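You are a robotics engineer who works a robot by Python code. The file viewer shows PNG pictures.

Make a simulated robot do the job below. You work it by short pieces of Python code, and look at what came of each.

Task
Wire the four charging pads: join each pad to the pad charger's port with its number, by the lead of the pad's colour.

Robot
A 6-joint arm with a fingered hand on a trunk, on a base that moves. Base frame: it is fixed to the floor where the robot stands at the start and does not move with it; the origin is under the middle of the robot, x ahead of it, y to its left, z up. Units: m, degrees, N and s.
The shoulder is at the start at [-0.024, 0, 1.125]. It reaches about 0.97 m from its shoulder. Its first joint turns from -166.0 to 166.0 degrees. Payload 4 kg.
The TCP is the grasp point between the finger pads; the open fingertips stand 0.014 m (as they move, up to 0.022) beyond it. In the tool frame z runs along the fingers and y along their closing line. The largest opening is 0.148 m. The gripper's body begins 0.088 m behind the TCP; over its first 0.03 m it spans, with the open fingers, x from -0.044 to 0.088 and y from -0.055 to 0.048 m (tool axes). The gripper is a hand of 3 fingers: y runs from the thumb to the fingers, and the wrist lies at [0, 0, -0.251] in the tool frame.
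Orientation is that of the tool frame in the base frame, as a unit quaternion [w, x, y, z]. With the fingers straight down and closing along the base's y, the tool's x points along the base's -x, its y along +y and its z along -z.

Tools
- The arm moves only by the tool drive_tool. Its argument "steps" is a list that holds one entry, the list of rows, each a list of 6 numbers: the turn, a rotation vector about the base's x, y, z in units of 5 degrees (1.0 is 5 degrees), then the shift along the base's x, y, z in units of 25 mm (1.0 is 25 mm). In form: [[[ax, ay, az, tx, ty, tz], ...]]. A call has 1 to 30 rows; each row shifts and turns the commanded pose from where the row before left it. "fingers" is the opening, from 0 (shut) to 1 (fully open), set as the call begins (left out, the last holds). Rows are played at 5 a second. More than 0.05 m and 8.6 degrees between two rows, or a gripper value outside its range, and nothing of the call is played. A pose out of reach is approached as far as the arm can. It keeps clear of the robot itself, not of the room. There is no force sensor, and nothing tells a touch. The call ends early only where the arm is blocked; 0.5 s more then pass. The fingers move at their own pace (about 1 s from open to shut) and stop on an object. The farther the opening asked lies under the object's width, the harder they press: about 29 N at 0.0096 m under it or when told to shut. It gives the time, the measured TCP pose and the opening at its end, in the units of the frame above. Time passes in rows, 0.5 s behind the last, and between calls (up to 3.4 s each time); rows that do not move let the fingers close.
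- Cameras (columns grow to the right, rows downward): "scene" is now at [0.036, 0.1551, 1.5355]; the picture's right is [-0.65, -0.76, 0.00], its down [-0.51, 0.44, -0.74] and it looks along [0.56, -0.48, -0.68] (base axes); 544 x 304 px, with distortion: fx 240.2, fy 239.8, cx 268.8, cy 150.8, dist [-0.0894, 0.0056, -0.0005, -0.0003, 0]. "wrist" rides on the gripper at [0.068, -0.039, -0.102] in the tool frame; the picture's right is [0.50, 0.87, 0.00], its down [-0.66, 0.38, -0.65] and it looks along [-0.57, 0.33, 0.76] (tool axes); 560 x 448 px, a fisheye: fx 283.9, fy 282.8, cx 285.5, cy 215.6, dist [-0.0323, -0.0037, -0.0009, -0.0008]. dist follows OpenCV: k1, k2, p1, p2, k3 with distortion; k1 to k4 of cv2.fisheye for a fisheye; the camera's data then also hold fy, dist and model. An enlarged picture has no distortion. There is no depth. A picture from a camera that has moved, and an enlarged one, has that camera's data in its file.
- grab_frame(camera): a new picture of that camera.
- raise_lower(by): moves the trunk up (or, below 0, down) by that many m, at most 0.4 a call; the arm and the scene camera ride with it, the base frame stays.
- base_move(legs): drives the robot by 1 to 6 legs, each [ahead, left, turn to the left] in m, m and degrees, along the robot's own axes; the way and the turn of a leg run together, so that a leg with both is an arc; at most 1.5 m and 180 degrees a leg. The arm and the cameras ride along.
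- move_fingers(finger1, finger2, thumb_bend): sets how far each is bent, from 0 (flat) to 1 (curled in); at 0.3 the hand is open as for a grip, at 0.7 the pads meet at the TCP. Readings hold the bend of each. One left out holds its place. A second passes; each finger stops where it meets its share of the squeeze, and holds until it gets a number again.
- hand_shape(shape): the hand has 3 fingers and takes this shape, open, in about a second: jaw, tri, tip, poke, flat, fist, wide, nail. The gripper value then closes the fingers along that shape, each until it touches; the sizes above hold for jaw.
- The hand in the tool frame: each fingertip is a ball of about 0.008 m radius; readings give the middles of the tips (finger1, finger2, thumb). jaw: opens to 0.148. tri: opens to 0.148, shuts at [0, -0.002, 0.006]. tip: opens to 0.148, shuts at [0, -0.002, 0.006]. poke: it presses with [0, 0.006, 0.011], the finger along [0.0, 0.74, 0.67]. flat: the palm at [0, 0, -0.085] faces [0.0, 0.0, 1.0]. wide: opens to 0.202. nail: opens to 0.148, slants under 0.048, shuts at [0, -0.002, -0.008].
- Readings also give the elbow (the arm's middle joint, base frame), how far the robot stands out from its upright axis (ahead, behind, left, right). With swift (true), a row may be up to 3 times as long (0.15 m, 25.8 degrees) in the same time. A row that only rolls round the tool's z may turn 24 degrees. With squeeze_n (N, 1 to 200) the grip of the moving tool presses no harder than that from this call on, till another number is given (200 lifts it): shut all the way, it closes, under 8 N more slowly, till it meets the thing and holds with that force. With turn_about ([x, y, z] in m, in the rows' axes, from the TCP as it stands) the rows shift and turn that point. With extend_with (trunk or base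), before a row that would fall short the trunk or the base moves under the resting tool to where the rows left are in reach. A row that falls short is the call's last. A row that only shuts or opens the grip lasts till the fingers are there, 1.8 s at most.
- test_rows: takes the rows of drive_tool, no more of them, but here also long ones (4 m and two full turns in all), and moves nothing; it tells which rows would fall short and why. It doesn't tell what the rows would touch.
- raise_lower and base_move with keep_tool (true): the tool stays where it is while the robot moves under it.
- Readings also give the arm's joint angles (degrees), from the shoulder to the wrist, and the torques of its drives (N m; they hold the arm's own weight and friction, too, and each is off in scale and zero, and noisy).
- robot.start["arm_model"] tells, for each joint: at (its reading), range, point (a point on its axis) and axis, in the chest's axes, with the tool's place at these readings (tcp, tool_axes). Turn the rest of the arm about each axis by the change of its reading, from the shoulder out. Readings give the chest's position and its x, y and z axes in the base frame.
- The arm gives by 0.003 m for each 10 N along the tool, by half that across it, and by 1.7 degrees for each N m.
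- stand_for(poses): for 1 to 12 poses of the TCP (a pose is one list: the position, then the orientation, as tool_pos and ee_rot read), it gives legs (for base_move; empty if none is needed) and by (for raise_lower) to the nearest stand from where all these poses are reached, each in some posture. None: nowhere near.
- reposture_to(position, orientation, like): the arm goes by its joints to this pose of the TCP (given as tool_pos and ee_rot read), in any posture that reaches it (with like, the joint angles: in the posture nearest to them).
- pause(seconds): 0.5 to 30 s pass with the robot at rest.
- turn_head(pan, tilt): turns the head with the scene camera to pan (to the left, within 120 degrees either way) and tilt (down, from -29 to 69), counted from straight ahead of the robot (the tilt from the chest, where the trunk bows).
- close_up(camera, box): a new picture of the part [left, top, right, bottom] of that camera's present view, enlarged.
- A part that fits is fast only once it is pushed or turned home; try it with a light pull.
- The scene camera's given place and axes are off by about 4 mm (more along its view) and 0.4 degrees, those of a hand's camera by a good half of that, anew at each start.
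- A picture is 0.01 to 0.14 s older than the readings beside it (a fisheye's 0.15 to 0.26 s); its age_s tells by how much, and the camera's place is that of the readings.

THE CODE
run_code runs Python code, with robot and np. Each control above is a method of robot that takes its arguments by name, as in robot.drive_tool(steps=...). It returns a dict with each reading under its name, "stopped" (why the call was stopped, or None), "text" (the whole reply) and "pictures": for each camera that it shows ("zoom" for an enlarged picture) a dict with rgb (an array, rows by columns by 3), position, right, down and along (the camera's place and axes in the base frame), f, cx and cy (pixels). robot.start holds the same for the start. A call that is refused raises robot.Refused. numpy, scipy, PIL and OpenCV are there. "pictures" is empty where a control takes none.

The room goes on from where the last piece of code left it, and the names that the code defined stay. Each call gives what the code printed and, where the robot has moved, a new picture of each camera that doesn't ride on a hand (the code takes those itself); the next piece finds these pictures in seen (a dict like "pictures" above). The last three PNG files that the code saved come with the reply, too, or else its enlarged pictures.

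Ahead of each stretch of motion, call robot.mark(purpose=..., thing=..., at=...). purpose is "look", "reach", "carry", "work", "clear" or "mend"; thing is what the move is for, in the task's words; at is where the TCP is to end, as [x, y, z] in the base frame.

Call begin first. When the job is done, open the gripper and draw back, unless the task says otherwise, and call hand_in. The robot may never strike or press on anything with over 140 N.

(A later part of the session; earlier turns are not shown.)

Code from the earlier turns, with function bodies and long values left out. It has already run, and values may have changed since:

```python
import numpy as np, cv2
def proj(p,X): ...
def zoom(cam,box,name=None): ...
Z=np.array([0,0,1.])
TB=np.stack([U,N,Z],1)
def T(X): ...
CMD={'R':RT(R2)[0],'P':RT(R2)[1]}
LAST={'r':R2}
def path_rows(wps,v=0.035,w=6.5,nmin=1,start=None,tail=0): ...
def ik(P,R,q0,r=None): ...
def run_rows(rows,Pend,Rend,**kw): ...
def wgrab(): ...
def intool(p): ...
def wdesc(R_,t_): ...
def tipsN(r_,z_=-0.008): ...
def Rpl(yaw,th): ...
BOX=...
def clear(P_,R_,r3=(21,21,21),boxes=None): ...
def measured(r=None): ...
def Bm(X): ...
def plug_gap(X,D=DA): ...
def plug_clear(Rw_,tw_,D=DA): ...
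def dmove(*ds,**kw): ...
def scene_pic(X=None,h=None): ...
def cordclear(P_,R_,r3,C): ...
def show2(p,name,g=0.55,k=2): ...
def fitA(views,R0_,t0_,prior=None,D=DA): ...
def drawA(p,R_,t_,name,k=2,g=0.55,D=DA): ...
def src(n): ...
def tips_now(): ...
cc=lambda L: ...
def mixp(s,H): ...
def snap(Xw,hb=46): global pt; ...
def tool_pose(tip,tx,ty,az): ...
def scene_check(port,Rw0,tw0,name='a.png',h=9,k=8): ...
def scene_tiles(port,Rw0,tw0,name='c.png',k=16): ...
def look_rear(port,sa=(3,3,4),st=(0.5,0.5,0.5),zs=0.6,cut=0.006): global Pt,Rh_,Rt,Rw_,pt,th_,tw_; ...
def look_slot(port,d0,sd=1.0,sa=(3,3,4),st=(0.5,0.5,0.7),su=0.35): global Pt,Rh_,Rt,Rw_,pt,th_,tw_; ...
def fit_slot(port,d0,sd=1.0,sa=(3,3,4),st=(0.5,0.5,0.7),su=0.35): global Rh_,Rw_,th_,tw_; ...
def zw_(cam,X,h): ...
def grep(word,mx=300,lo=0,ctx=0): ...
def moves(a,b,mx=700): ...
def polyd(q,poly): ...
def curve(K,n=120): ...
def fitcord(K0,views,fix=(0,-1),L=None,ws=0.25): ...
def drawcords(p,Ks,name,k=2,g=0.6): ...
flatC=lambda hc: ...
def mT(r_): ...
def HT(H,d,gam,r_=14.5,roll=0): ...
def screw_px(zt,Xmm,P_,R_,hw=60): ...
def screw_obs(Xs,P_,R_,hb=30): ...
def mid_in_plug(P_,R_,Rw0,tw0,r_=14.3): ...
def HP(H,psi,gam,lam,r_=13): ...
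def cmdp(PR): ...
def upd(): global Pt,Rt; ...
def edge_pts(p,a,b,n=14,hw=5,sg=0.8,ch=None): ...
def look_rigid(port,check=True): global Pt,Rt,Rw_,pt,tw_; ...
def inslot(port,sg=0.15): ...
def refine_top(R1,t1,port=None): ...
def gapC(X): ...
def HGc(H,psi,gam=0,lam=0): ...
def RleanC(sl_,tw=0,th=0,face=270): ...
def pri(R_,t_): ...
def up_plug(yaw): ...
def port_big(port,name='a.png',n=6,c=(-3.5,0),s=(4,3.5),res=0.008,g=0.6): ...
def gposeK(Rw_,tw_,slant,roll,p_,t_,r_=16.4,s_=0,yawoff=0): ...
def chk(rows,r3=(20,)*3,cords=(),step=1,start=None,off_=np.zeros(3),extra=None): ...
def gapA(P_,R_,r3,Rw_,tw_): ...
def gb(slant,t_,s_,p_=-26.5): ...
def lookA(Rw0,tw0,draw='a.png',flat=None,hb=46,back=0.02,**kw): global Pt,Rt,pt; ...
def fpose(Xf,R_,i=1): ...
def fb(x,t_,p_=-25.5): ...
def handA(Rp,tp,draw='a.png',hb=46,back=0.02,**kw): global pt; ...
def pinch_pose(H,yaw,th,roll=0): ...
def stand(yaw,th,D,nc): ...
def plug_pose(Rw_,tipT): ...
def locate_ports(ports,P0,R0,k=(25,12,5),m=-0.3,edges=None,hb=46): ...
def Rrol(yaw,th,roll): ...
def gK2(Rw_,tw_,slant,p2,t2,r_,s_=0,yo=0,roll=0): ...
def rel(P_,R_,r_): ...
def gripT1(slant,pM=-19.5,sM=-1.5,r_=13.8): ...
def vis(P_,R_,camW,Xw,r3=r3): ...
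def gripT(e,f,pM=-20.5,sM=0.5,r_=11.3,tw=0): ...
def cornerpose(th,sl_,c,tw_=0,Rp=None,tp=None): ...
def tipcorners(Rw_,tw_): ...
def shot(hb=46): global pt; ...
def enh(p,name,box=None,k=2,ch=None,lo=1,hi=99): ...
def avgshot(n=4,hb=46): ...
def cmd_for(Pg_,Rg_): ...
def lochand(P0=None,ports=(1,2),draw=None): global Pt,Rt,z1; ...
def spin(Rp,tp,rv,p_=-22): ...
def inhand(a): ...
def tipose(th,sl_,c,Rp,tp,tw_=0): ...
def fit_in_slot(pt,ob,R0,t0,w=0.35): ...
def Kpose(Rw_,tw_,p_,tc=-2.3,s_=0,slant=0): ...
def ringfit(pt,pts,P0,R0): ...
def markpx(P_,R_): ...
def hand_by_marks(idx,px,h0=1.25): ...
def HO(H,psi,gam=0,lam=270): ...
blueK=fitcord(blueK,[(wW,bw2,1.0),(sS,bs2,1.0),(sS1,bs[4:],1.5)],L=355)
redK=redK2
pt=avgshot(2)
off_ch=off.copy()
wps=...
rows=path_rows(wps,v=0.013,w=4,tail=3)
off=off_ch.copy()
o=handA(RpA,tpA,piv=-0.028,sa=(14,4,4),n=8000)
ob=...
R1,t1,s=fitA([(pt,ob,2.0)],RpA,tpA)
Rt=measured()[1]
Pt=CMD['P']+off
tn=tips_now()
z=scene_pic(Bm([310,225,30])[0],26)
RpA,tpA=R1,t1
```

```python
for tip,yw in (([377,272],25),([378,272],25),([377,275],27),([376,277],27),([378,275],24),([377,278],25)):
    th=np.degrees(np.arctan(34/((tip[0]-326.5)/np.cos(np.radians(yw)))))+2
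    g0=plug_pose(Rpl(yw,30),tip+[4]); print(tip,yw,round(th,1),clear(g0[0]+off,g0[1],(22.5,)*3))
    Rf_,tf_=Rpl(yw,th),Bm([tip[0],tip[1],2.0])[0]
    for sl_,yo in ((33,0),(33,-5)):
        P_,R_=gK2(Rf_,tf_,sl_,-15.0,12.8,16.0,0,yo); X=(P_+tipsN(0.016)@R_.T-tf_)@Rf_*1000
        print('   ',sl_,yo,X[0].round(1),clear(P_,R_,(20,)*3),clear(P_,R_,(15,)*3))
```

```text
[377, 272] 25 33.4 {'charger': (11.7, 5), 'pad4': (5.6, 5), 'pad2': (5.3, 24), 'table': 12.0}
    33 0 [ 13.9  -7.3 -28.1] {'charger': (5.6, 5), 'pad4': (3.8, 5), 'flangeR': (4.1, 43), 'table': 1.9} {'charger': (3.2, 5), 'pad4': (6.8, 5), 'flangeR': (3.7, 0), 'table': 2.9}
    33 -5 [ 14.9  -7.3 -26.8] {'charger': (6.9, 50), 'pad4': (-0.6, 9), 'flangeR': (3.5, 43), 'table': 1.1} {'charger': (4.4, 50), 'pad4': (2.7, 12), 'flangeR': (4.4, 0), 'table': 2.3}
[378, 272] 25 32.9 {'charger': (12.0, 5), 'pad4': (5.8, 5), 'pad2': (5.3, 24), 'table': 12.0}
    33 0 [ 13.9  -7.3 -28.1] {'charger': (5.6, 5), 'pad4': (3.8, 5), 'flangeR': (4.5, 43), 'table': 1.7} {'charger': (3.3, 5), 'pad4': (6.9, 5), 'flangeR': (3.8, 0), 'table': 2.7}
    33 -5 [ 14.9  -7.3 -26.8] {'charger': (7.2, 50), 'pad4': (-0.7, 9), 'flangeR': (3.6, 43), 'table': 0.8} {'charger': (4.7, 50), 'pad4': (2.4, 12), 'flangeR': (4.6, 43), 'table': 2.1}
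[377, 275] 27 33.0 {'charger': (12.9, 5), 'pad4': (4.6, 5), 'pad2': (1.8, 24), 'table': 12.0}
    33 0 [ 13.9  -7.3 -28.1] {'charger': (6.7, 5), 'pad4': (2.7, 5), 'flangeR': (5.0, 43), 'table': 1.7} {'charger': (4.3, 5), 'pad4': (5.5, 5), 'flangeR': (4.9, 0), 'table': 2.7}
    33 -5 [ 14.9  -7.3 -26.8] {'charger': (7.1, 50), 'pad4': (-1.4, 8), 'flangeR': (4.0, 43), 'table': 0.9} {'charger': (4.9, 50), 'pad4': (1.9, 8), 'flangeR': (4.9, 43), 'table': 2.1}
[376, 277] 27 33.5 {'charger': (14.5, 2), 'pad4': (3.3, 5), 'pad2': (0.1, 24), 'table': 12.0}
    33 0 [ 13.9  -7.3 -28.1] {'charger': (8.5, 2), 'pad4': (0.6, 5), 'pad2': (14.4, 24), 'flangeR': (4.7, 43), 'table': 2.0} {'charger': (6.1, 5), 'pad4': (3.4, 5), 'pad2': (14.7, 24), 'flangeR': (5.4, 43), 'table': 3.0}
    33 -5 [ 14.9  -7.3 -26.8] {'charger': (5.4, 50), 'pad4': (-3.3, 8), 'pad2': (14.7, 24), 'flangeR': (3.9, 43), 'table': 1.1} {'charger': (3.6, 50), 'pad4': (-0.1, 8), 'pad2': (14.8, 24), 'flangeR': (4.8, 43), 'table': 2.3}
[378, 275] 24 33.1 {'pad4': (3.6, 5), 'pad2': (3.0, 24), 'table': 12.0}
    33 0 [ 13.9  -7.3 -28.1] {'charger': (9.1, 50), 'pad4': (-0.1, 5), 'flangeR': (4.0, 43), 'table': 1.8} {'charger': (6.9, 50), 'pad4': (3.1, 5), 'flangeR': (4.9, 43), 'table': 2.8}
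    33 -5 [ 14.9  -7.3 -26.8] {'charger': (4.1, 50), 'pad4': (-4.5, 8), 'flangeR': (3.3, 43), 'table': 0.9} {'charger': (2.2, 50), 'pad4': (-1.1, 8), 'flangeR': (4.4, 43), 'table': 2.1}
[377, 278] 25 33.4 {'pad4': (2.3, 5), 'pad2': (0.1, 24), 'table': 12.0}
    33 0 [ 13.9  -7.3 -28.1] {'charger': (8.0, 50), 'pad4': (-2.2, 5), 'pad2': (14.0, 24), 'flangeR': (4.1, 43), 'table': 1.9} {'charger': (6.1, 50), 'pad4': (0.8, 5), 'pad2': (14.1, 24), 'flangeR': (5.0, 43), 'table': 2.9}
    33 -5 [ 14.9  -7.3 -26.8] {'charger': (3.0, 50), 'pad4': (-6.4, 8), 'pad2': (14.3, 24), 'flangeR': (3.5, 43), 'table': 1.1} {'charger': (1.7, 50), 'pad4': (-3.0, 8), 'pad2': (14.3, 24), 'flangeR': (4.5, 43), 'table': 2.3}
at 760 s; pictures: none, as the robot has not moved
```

```python
wps=[plug_pose(Rpl(26,30),[376,269,18]),plug_pose(Rpl(25,30),[376,271,4.2])]
rows=path_rows(wps,v=0.006,w=4,tail=2)
r=run_rows(rows,*wps[-1]); TAU0=r['joint torques']
o=handA(RpA,tpA,piv=-0.028,sa=(6,2,2),st=(0.3,0.3,0.3)); z=scene_pic(Bm([325,235,20])[0],24); show2(z,'c.png',0.6,2); show2(wgrab(),'b.png',0.7,2)
```

```text
t 761.6 tcp(T) [363.5728 266.3062  14.8   ] err mm(T) [0.8802 0.5666 1.0685] rot err [ 0.2033 -0.2584 -0.4362] stopped None
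 bend [0.71, 0.73, 0.58] tips [[0.014, 0.0083, -0.0083], [-0.0106, 0.0066, -0.0104], [0.0006, -0.0173, -0.0077]] 
 q [12.9, 59.3, 0.0, 59.8, 7.2, 56.4, -13.1] tau [1.55, -26.01, 0.11, -5.94, 0.08, -0.23, -0.13]
tip [13.93  9.26 14.83] slant -43.06 lean 48.48 roll -39.45 score 58/85
tip [13.89  9.24 14.78] slant -43.05 lean 48.46 roll -39.47 score 58/85
tip [13.92  9.26 14.82] slant -43.06 lean 48.48 roll -39.46 score 57/85
 tips in plug [[14.6, 8.3, -33.1], [1.1, 20.0, -15.9], [-14.2, 7.1, -33.3]] sd [0.45 0.25 0.59] [0.4 0.3 0.2]
tip [376.73 271.61  -1.41] axis [ 0.745  0.356 -0.564] (yaw 25.5) top [0.509 0.244 0.825] [16.3 12.5 17.3]
at 762 s; pictures: scene, a.png, c.png, b.png
```

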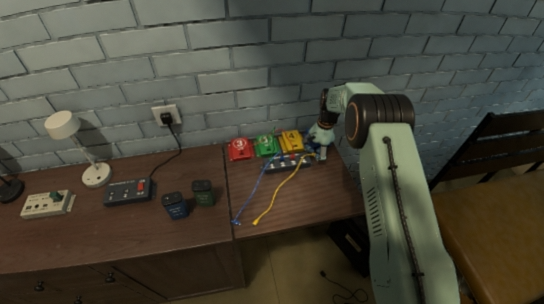

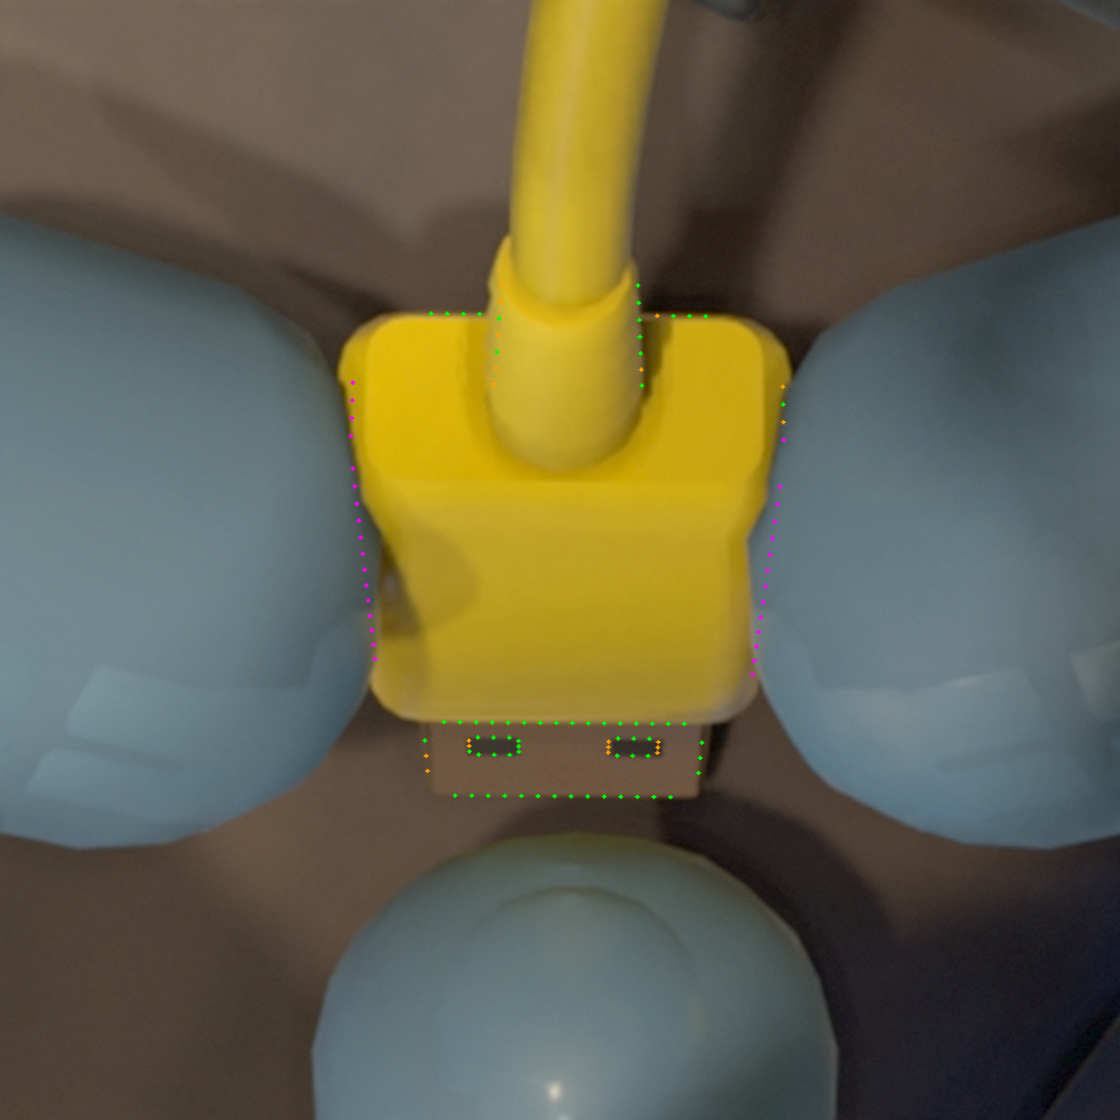

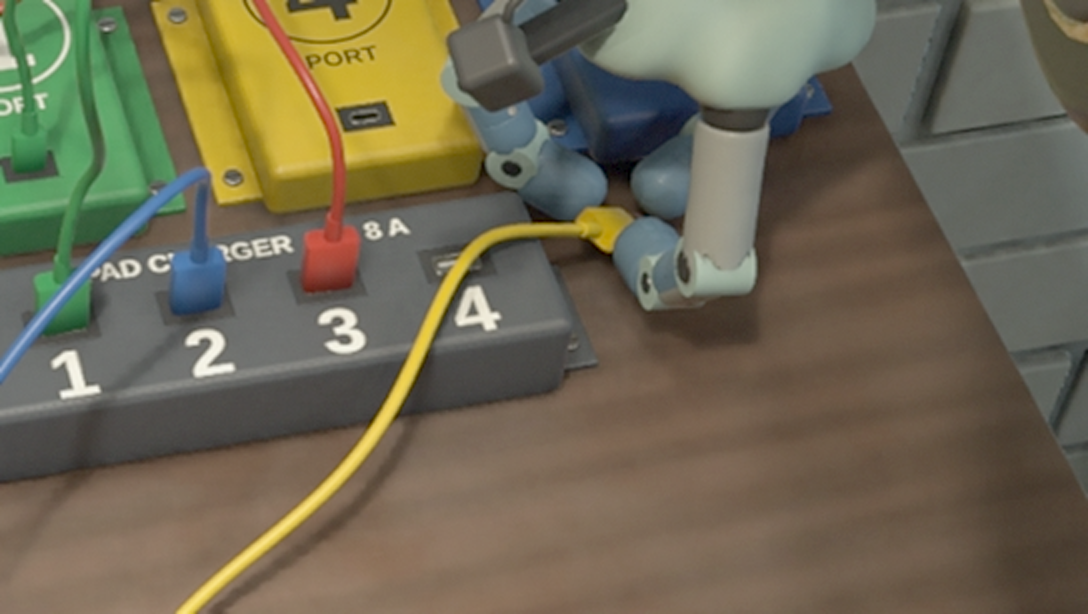

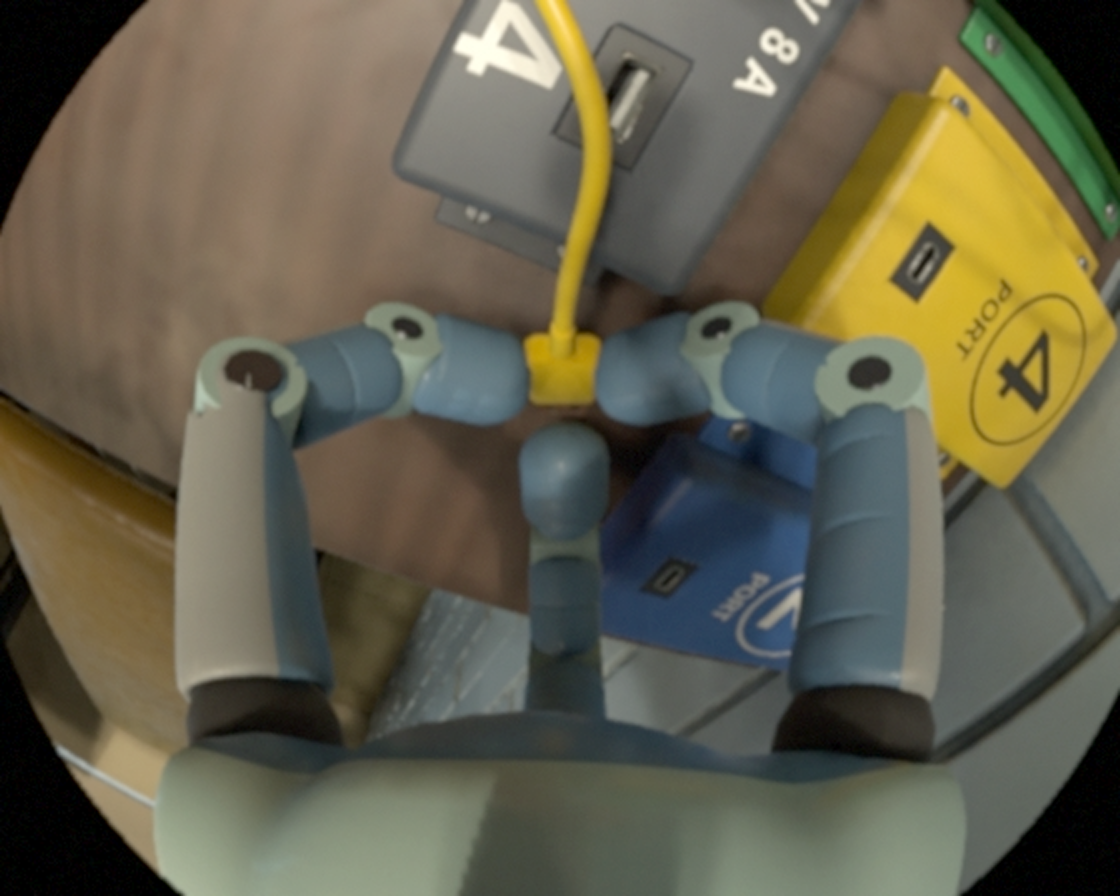

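```python
Rw0,tw0=Rpl(25.5,35),Bm([374.5,270.3,1.9])[0]
robot.mark(purpose='reach',thing="yellow lead's wide plug: take it lengthwise",at=[float(x) for x in gposeK(Rw0,tw0,33,0,-28,-7,16)[0]])
r=dmove([0,0,0],fingers=0.19,squeeze_n=200,tail=3)
Rt=measured()[1]; Pt=CMD['P']+off
q=proj(intool(wgrab()),Rt.T@(tw0-Rw0[:,2]*0.02-Pt))[0]; pt=intool(zoom('wrist',[q[0]-46,q[1]-46,q[0]+46,q[1]+46])); show2(pt,'a.png',0.6,2)
z=scene_pic(Bm([335,245,20])[0],18); show2(z,'c.png',0.6,2); show2(wgrab(),'b.png',0.7,2)
```

```text
t 763.2 tcp(T) [363.4772 266.277   14.8   ] err mm(T) [0.7846 0.5373 1.0685] rot err [-0.0218 -0.3632 -0.2649] stopped None
 bend [0.67, 0.68, 0.56] tips [[0.0193, 0.0111, -0.008], [-0.0194, 0.0108, -0.0083], [-0.0003, -0.0227, -0.0074]] 
 q [12.9, 59.2, 0.0, 59.9, 7.2, 56.4, -13.1] tau [1.99, -25.76, 0.06, -6.23, 0.04, -0.1, -0.08]
at 763 s; pictures: scene, a.png, c.png, b.png
```

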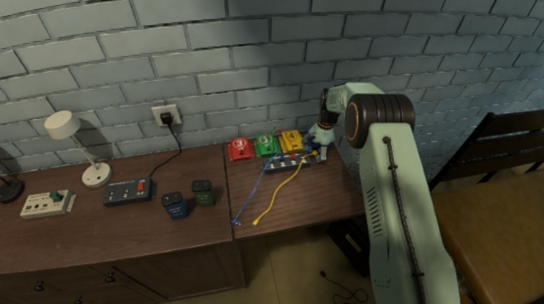

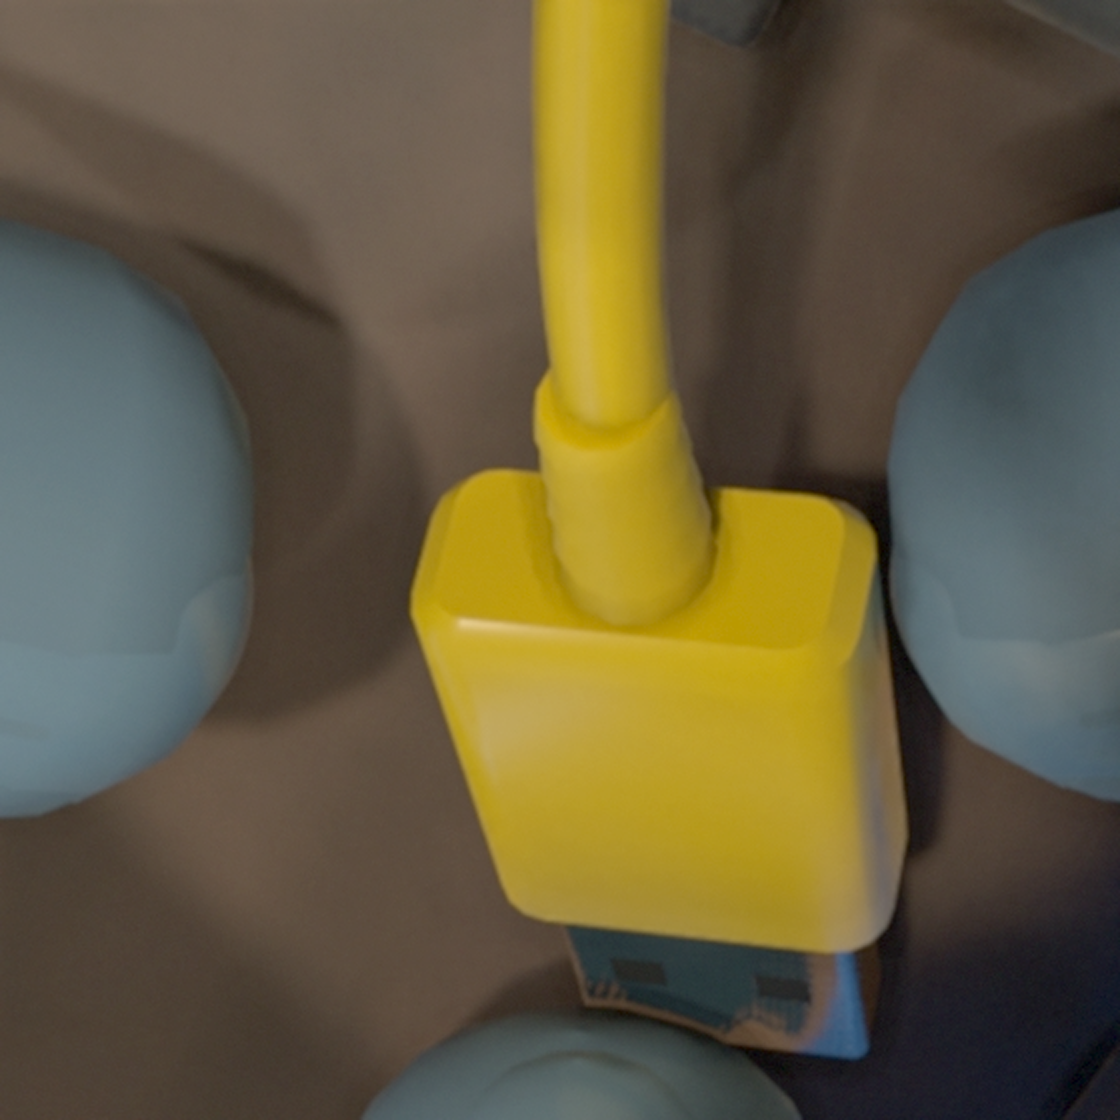

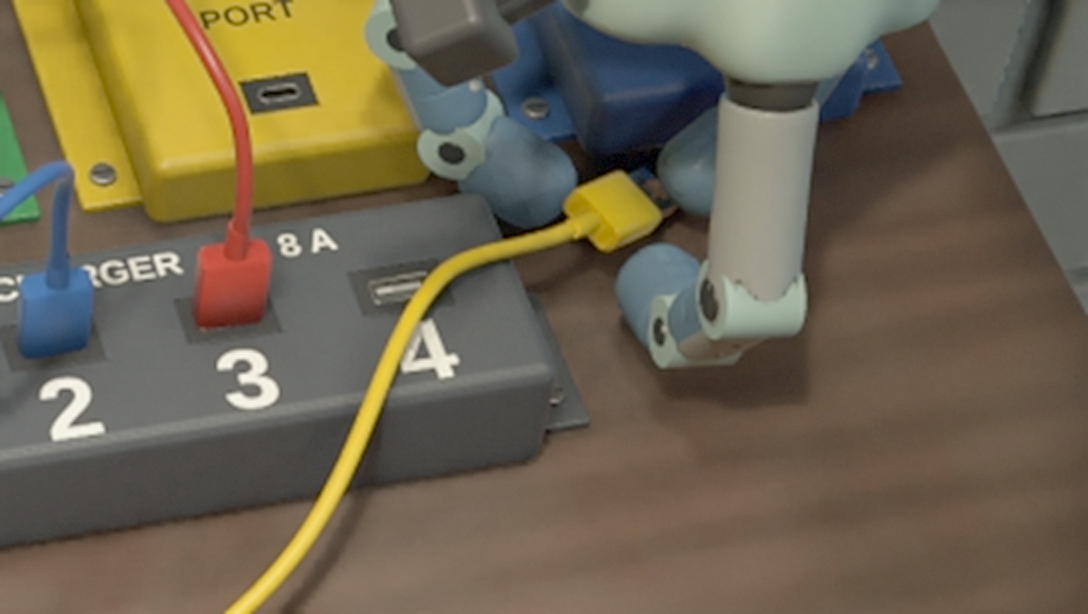

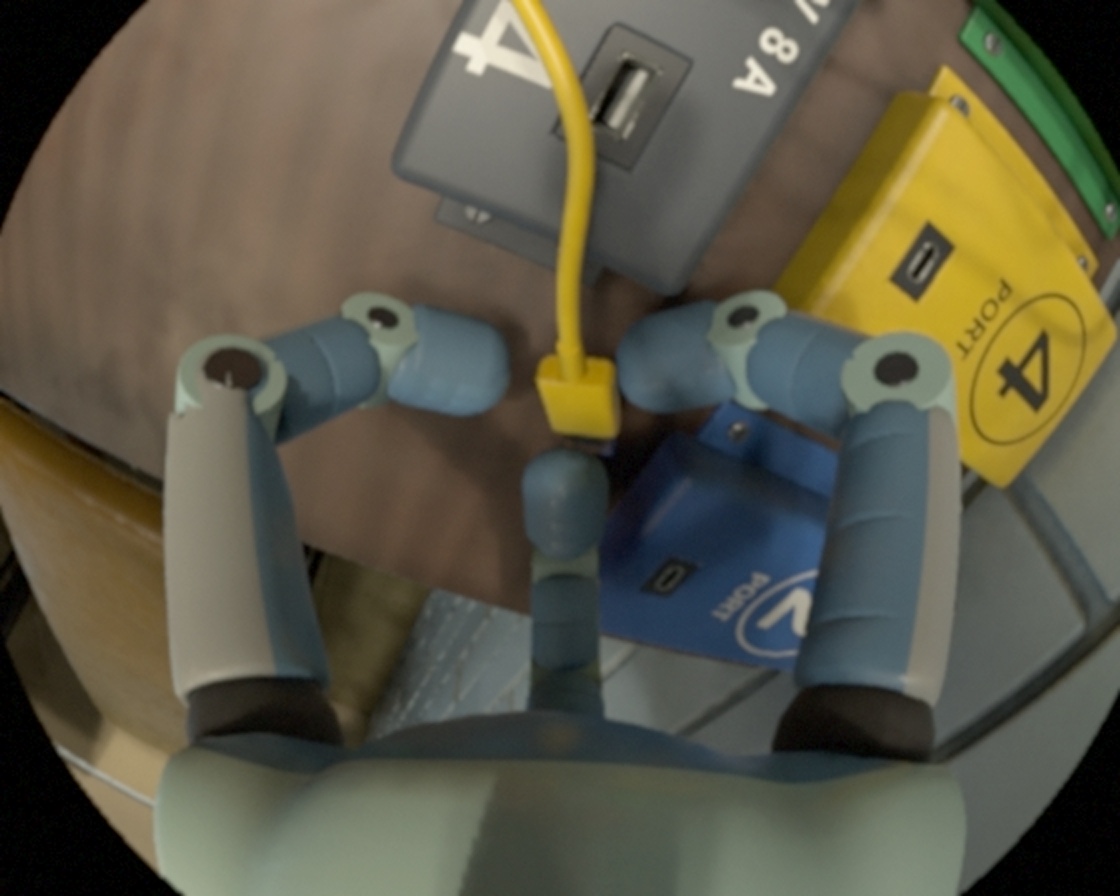

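```python
ob={'body':[(412,600),(425,545),(445,497),(485,471),(520,470),(740,488),(810,493),(850,505),(876,542),(890,680),(906,835),(896,910),(870,943),(830,951),(700,938),(560,923),(520,910),(503,880),(455,730)],'rear':[(480,622),(540,626),(700,642),(770,648)],'shell':[(568,940),(584,1000),(800,1052),(860,1058),(868,1045),(858,965)],'rel':[(538,450),(552,545),(690,430),(712,520)]}
R0=Rt.T@Rrol(35,24,10); t0=Rt.T@(Bm([375,278,10])[0]-Pt)
R1,t1,s=fitA([(pt,ob,2.0)],R0,t0); print(wdesc(Rt@R1,Pt+Rt@t1),s.sd.round(2),round(s.cost,1))
tn=tips_now(); X=(tn-t1)@R1*1000; print(X.round(1).tolist(),plug_gap(X).round(1)); drawA(pt,R1,t1,'a.png'); z=scene_pic(Bm([358,262,15])[0],9); drawA(z,Rt@R1,Pt+Rt@t1,'c.png'); print(((measured()[0]-Pt)@TB*1000).round(1))
```

```text
tip [376.46 279.46  10.57] axis [ 0.742  0.514 -0.431] (yaw 34.7) top [0.492 0.02  0.87 ] [0.35 0.25 0.42 0.55 0.46 0.29] 9.3
[[16.9, -2.4, -28.6], [-3.3, 14.4, -1.1], [-20.1, 4.9, -33.8]] [ 9.2 12.2 12.7]
[ 0.8  0.6 -0.1]
at 763 s; pictures: scene, a.png, c.png
```

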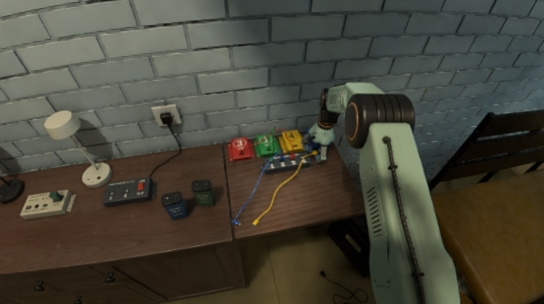

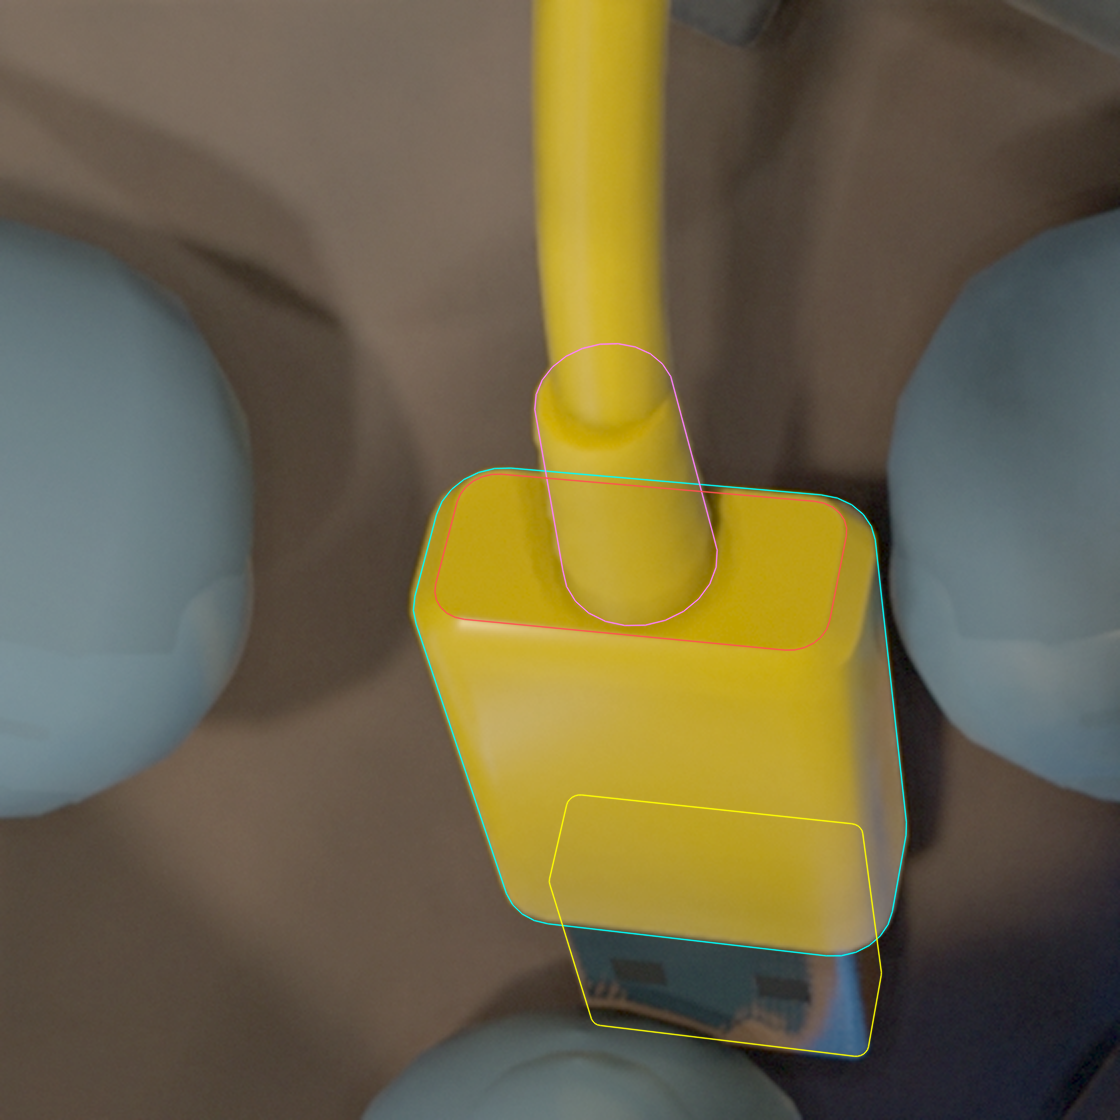

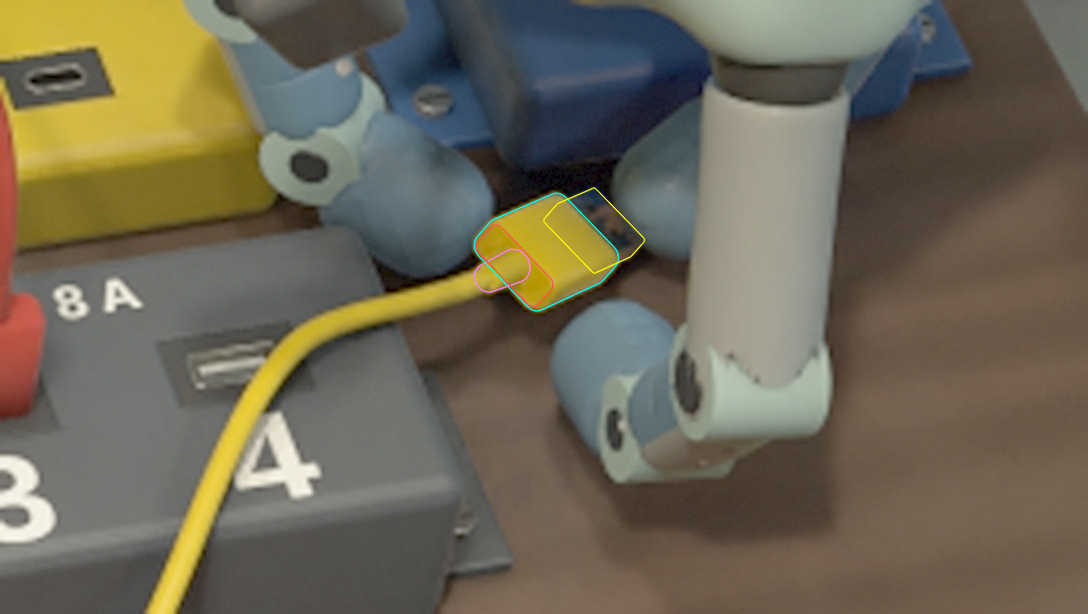

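```python
Rw1,tw1=Rt@R1,Pt+Rt@t1; dm=(measured()[0]-Pt)*0.7
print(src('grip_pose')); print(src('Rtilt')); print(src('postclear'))
qn=np.array(LAST['r']['joint angles'])
def Kfree(Rw_,tw_,slant,pc,tc,s_=0):
    return Kpose(Rw_,tw_,pc,tc,s_,slant)
for th,rl in ((25.5,15),(25.5,8),(30,12),(33,8)):
    Rf_=Rrol(34.7,th,rl); piv=tw1-Rw1[:,2]*0.055; tf_=piv+Rf_[:,2]*0.055
    for sl_ in (15,22,30):
        P_,R_=gK2(Rf_,tf_,sl_,-18,12.4,15.0); X=(P_+tipsN(0.015)@R_.T-tf_)@Rf_*1000
        q,e=ik(P_,R_,qn)
        print(th,rl,sl_,(T(tf_)*1000).round(0),X[0].round(1),clear(P_+dm,R_,(21,)*3),clear(P_+dm,R_,(14.5,)*3),cordclear(P_,R_,(21,)*3,curve(redK))[0],q.round(0),round(e,4))
```

```text
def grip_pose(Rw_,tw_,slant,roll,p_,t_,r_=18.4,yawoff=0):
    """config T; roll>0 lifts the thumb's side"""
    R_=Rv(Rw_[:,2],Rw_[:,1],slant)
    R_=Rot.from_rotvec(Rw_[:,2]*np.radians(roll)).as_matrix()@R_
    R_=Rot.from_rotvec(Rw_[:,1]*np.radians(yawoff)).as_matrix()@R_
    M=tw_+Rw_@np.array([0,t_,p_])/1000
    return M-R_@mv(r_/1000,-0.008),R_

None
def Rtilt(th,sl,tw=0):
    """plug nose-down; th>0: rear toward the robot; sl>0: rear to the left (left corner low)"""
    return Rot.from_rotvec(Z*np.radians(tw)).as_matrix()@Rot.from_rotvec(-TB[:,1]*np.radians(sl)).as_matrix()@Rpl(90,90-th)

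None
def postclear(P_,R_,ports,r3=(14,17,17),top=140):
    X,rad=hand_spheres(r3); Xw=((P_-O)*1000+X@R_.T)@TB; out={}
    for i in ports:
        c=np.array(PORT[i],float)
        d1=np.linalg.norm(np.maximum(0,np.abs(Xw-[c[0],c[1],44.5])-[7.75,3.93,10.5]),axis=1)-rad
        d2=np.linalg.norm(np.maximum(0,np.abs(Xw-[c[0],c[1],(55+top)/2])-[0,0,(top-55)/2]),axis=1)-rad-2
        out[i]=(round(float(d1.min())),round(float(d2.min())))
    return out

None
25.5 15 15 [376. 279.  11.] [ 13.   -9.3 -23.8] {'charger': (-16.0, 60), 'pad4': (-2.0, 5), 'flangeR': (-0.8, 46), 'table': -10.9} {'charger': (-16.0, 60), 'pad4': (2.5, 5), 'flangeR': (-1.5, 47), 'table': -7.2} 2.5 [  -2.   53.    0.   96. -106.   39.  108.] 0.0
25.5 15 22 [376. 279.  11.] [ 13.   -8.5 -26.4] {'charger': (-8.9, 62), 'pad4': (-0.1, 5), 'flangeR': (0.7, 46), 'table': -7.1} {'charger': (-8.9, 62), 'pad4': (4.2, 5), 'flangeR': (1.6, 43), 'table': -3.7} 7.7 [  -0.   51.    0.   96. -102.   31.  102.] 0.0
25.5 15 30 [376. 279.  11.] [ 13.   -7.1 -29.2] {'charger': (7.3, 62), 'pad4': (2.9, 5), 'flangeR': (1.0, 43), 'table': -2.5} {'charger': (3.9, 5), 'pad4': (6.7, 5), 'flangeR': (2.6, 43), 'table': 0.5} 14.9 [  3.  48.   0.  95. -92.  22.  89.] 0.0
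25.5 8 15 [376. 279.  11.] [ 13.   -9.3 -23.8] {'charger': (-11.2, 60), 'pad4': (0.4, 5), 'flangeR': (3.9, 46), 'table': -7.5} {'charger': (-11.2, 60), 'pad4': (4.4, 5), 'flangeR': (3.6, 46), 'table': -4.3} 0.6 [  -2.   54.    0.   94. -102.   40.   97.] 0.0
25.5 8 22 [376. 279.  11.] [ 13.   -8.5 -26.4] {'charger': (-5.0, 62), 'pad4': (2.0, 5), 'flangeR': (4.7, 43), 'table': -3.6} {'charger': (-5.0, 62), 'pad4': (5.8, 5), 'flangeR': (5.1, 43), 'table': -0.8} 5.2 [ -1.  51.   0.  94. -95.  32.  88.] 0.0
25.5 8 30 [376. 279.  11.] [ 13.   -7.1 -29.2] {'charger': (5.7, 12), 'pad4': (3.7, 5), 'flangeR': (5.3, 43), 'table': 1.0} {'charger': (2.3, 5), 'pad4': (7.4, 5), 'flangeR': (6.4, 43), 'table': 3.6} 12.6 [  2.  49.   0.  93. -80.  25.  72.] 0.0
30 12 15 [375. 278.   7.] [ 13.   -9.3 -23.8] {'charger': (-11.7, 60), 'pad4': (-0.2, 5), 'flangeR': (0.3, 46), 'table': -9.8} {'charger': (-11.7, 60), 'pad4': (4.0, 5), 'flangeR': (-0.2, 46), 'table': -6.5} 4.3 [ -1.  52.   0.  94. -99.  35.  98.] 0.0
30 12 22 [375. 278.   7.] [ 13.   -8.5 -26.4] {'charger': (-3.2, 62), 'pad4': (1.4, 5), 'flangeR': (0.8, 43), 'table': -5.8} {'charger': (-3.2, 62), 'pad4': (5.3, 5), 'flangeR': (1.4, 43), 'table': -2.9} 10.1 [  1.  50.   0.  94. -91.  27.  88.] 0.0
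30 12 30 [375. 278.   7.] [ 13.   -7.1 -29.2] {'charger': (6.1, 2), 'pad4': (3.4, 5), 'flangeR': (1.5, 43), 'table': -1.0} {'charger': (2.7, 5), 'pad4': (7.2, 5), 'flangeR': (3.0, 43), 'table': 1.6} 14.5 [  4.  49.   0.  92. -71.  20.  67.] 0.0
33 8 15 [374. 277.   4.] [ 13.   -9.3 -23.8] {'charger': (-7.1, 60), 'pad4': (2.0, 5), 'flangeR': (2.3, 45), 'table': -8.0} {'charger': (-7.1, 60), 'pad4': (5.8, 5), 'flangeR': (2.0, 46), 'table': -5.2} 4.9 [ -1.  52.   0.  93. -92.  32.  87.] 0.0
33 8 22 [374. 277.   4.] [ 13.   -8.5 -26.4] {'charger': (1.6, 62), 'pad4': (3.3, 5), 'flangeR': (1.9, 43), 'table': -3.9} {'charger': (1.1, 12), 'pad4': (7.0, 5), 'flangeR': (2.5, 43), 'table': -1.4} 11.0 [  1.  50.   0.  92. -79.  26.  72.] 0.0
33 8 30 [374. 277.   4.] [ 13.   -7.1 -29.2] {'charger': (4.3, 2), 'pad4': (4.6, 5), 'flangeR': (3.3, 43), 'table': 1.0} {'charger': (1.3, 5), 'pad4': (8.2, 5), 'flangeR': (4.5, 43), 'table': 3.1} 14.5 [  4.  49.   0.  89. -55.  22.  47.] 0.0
at 763 s; pictures: none, as the robot has not moved
```

```python
Rf_=Rrol(35,25.5,9); tf_=tw1
gF=gK2(Rf_,tf_,31,-17,12.4,15.0)
g1=gposeK(Rf_,tf_,50,0,-28.5,-1.5,22,0,0); g2=(gF[0]+Z*0.0012,gF[1])
print(clear(gF[0]+dm,gF[1],(22,)*3),clear(gF[0]+dm,gF[1],(18,)*3),clear(gF[0]+dm,gF[1],(14.5,)*3))
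wps=[(g1[0]-off,g1[1]),(g2[0]-off,g2[1])]; rows=path_rows(wps,v=0.004,w=4.5,tail=3)
chk(rows,(22,)*3,[redK],off_=off+dm,extra=lambda P_,R_:(plug_gap(((P_-dm+tipsN(0.022)@R_.T)-tw1)@Rw1*1000)-9.0).round(1))
print((((gF[0]+tipsN(0.015)@gF[1].T)-tw1)@Rw1*1000).round(1))
```

```text
{'charger': (6.7, 5), 'pad4': (2.9, 5), 'flangeR': (5.3, 43), 'table': 0.3} {'charger': (4.5, 5), 'pad4': (5.1, 5), 'flangeR': (5.9, 43), 'table': 1.8} {'charger': (2.7, 5), 'pad4': (7.1, 5), 'flangeR': (6.6, 43), 'table': 3.2}
[364. 267.  23.] {'charger': (10.8, 5), 'pad4': (6.2, 5), 'pad2': (6.3, 24), 'table': 12.9} [(32.2, 62)] [ 13.  58.   0.  62.   7.  54. -14.] [-0.   1.5  4.1]
[364. 267.  23.] {'charger': (10.4, 5), 'pad4': (6.2, 5), 'pad2': (7.2, 24), 'table': 13.8} [(29.0, 62)] [ 12.  56.   0.  67.   5.  48. -13.] [0.4 2.9 3.7]
[364. 268.  24.] {'charger': (10.0, 5), 'pad4': (6.2, 5), 'pad2': (8.7, 24), 'table': 12.9} [(26.2, 62)] [ 11.  54.   0.  72.   2.  42. -11.] [0.8 4.5 3.4]
[364. 269.  24.] {'charger': (9.7, 5), 'pad4': (6.1, 5), 'pad2': (10.5, 24), 'table': 11.9} [(24.2, 62)] [10. 52.  0. 76. -1. 36. -8.] [1.3 6.  3.1]
[364. 270.  24.] {'charger': (9.3, 5), 'pad4': (5.9, 5), 'pad2': (12.6, 24), 'table': 10.9} [(23.1, 62)] [10. 51.  0. 80. -6. 29. -4.] [1.7 7.3 2.8]
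[364. 270.  24.] {'charger': (8.8, 5), 'pad4': (5.4, 5), 'pad2': (14.4, 20), 'table': 9.8} [(21.8, 62)] [  9.  50.   0.  83. -14.  24.   3.] [2.  8.3 2.6]
[363. 269.  24.] {'charger': (8.1, 5), 'pad4': (4.6, 5), 'flangeR': (13.9, 43), 'table': 8.6} [(20.5, 60)] [  7.  49.   0.  86. -27.  21.  17.] [2.3 7.9 2.7]
[362. 269.  23.] {'charger': (7.6, 5), 'pad4': (4.0, 5), 'flangeR': (11.3, 43), 'table': 6.5} [(17.9, 60)] [  6.  49.   0.  89. -44.  20.  34.] [2.7 7.2 2.9]
[360. 268.  23.] {'charger': (7.1, 5), 'pad4': (3.5, 5), 'flangeR': (8.9, 43), 'table': 4.3} [(16.9, 60)] [  4.  49.   0.  91. -61.  20.  52.] [3.3 6.8 3.2]
[359. 267.  22.] {'charger': (6.8, 5), 'pad4': (3.2, 5), 'flangeR': (6.8, 43), 'table': 2.4} [(15.8, 58)] [  3.  49.   0.  92. -74.  22.  66.] [3.9 6.5 3.7]
[359. 267.  22.] {'charger': (6.7, 5), 'pad4': (3.1, 5), 'flangeR': (5.9, 43), 'table': 1.5} [(15.3, 58)] [  2.  49.   0.  93. -79.  23.  71.] [4.3 6.4 4. ]
rows 14 bad 0
[[ 12.   -8.3 -28.6]
 [  1.3  12.3 -17. ]
 [-13.8  -5.4 -28.5]]
at 763 s; pictures: none, as the robot has not moved
```

```python
r=run_rows(rows,*wps[-1]); TAU0=r['joint torques']
o=lookA(Rw1,tw1,sa=(3,4,6),st=(1.5,1.5,1.5),n=8000); z=scene_pic(Bm([345,255,15])[0],16); show2(z,'c.png',0.6,2); show2(wgrab(),'b.png',0.7,2)
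print(((measured()[0]-Pt)@TB*1000).round(1),((tips_now()-o[1])@o[0]*1000).round(1).tolist())
```

```text
t 766.1 tcp(T) [361.4866 271.4197  15.6   ] err mm(T) [0.2408 1.6407 1.4173] rot err [ 0.1085  0.297  -0.3171] stopped None
 bend [0.67, 0.68, 0.56] tips [[0.0193, 0.0111, -0.008], [-0.0194, 0.0108, -0.0083], [-0.0003, -0.0227, -0.0074]] 
 q [2.4, 49.0, 0.0, 92.5, -77.8, 23.2, 70.8] tau [1.33, -22.71, 0.32, -4.9, -0.15, 0.1, -0.08]
tip [16.5   6.85 10.02] slant -18.33 lean 32.37 roll -52.91 score 31/59
tip [16.23  7.84  9.46] slant -20.78 lean 32.16 roll -51.59 score 30/59
tip [18.9   8.31 12.98] slant -17.84 lean 32.53 roll -53.17 score 31/60
 tips in plug [[17.6, -13.2, -31.0], [-1.6, 14.6, -12.1], [-21.5, -11.8, -32.0]] sd [0.4  0.29 0.64] [0.3 0.3 0.4]
tip [377.63 281.88  16.95] axis [ 0.76   0.555 -0.338] (yaw 36.1) top [0.391 0.025 0.92 ]
[0.2 1.7 0.2] [[17.8, -11.8, -29.8], [-0.9, 16.1, -11.9], [-20.2, -10.2, -31.4]]
at 766 s; pictures: scene, a.png, c.png, b.png
```

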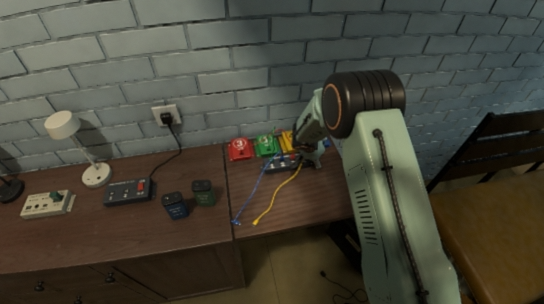

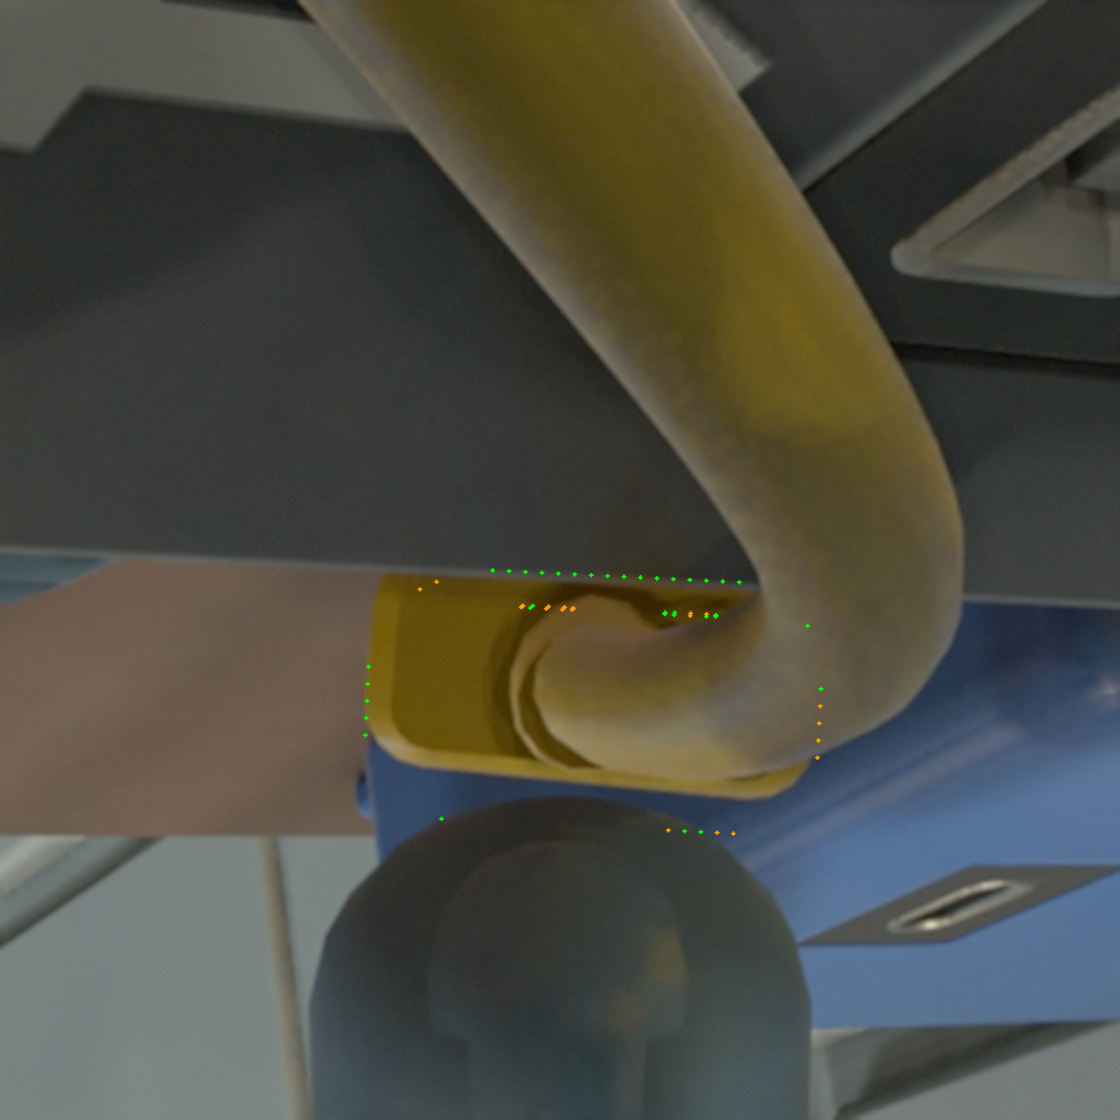

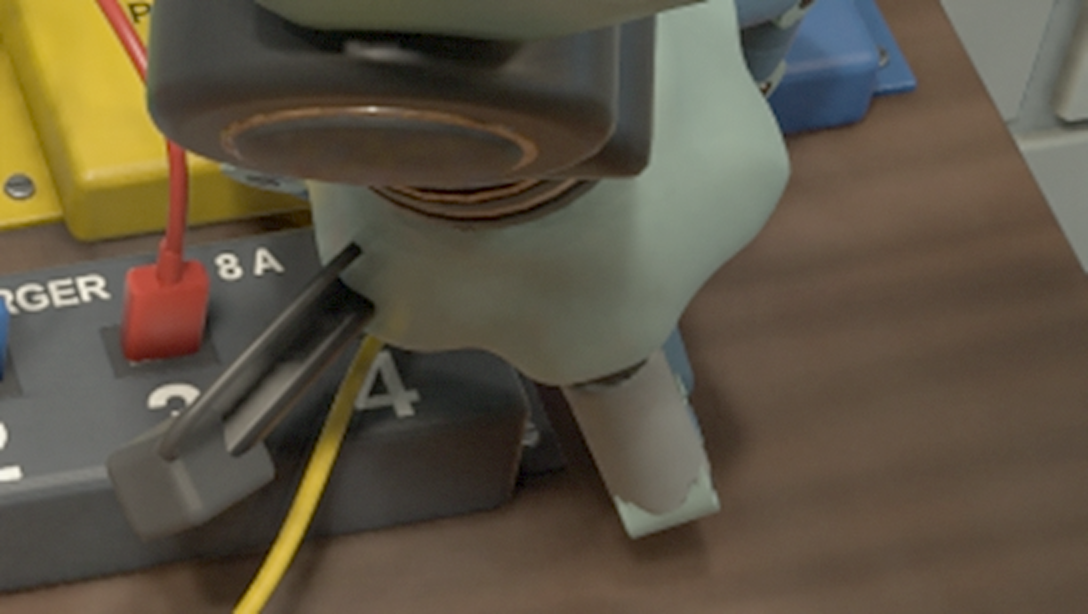

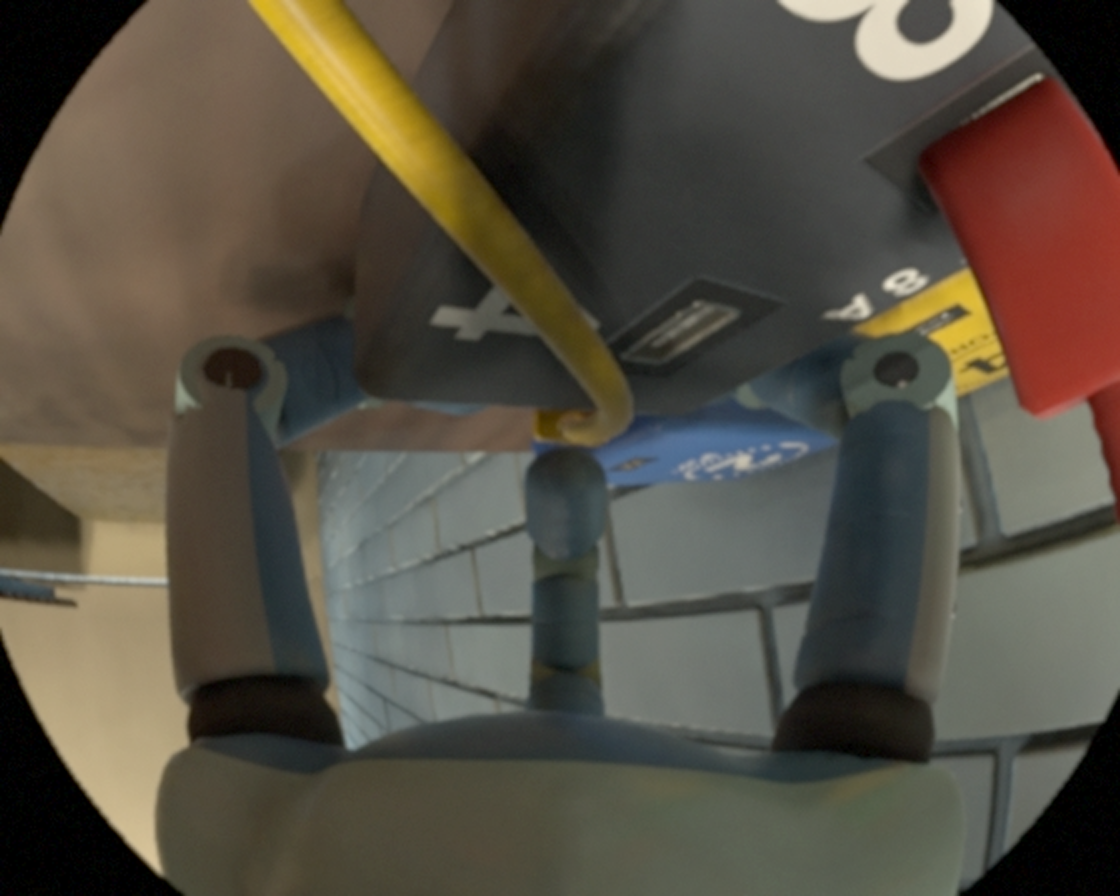

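```python
drawA(pt,Rt.T@Rw1,Rt.T@(tw1-Pt-dm),'b.png')
ob={'body':[(378,590),(371,660),(368,725),(380,750),(410,766),(520,777),(640,788),(750,798),(790,790),(806,768)],'rear':[(397,600),(392,700),(400,732),(425,749),(490,757)]}
def pr(R_,t_):
    Rw_=Rt@R_; return [np.degrees(Rw_[:,2]@Rw1[:,0])/3,np.degrees(Rw_[:,2]@Rw1[:,1])/3,((Pt+Rt@t_-tw1)@Rw1[:,2])*1000/1.0]
R1,t1,s=fitA([(pt,ob,2.0)],Rt.T@Rw1,Rt.T@(tw1-Pt),prior=pr); print(wdesc(Rt@R1,Pt+Rt@t1),s.sd.round(2),round(s.cost,1))
X=(tips_now()-t1)@R1*1000; print(X.round(1).tolist(),plug_gap(X).round(1)); drawA(pt,R1,t1,'a.png')
```

```text
tip [376.44 280.95  12.74] axis [ 0.736  0.522 -0.43 ] (yaw 35.3) top [0.483 0.04  0.875] [1.42 1.54 0.96 2.26 2.64 2.05] 1.5
[[17.3, -11.0, -29.6], [0.5, 19.3, -13.8], [-20.6, -7.9, -30.1]] [12.8 15.3 14.1]
at 766 s; pictures: scene, b.png, a.png
```

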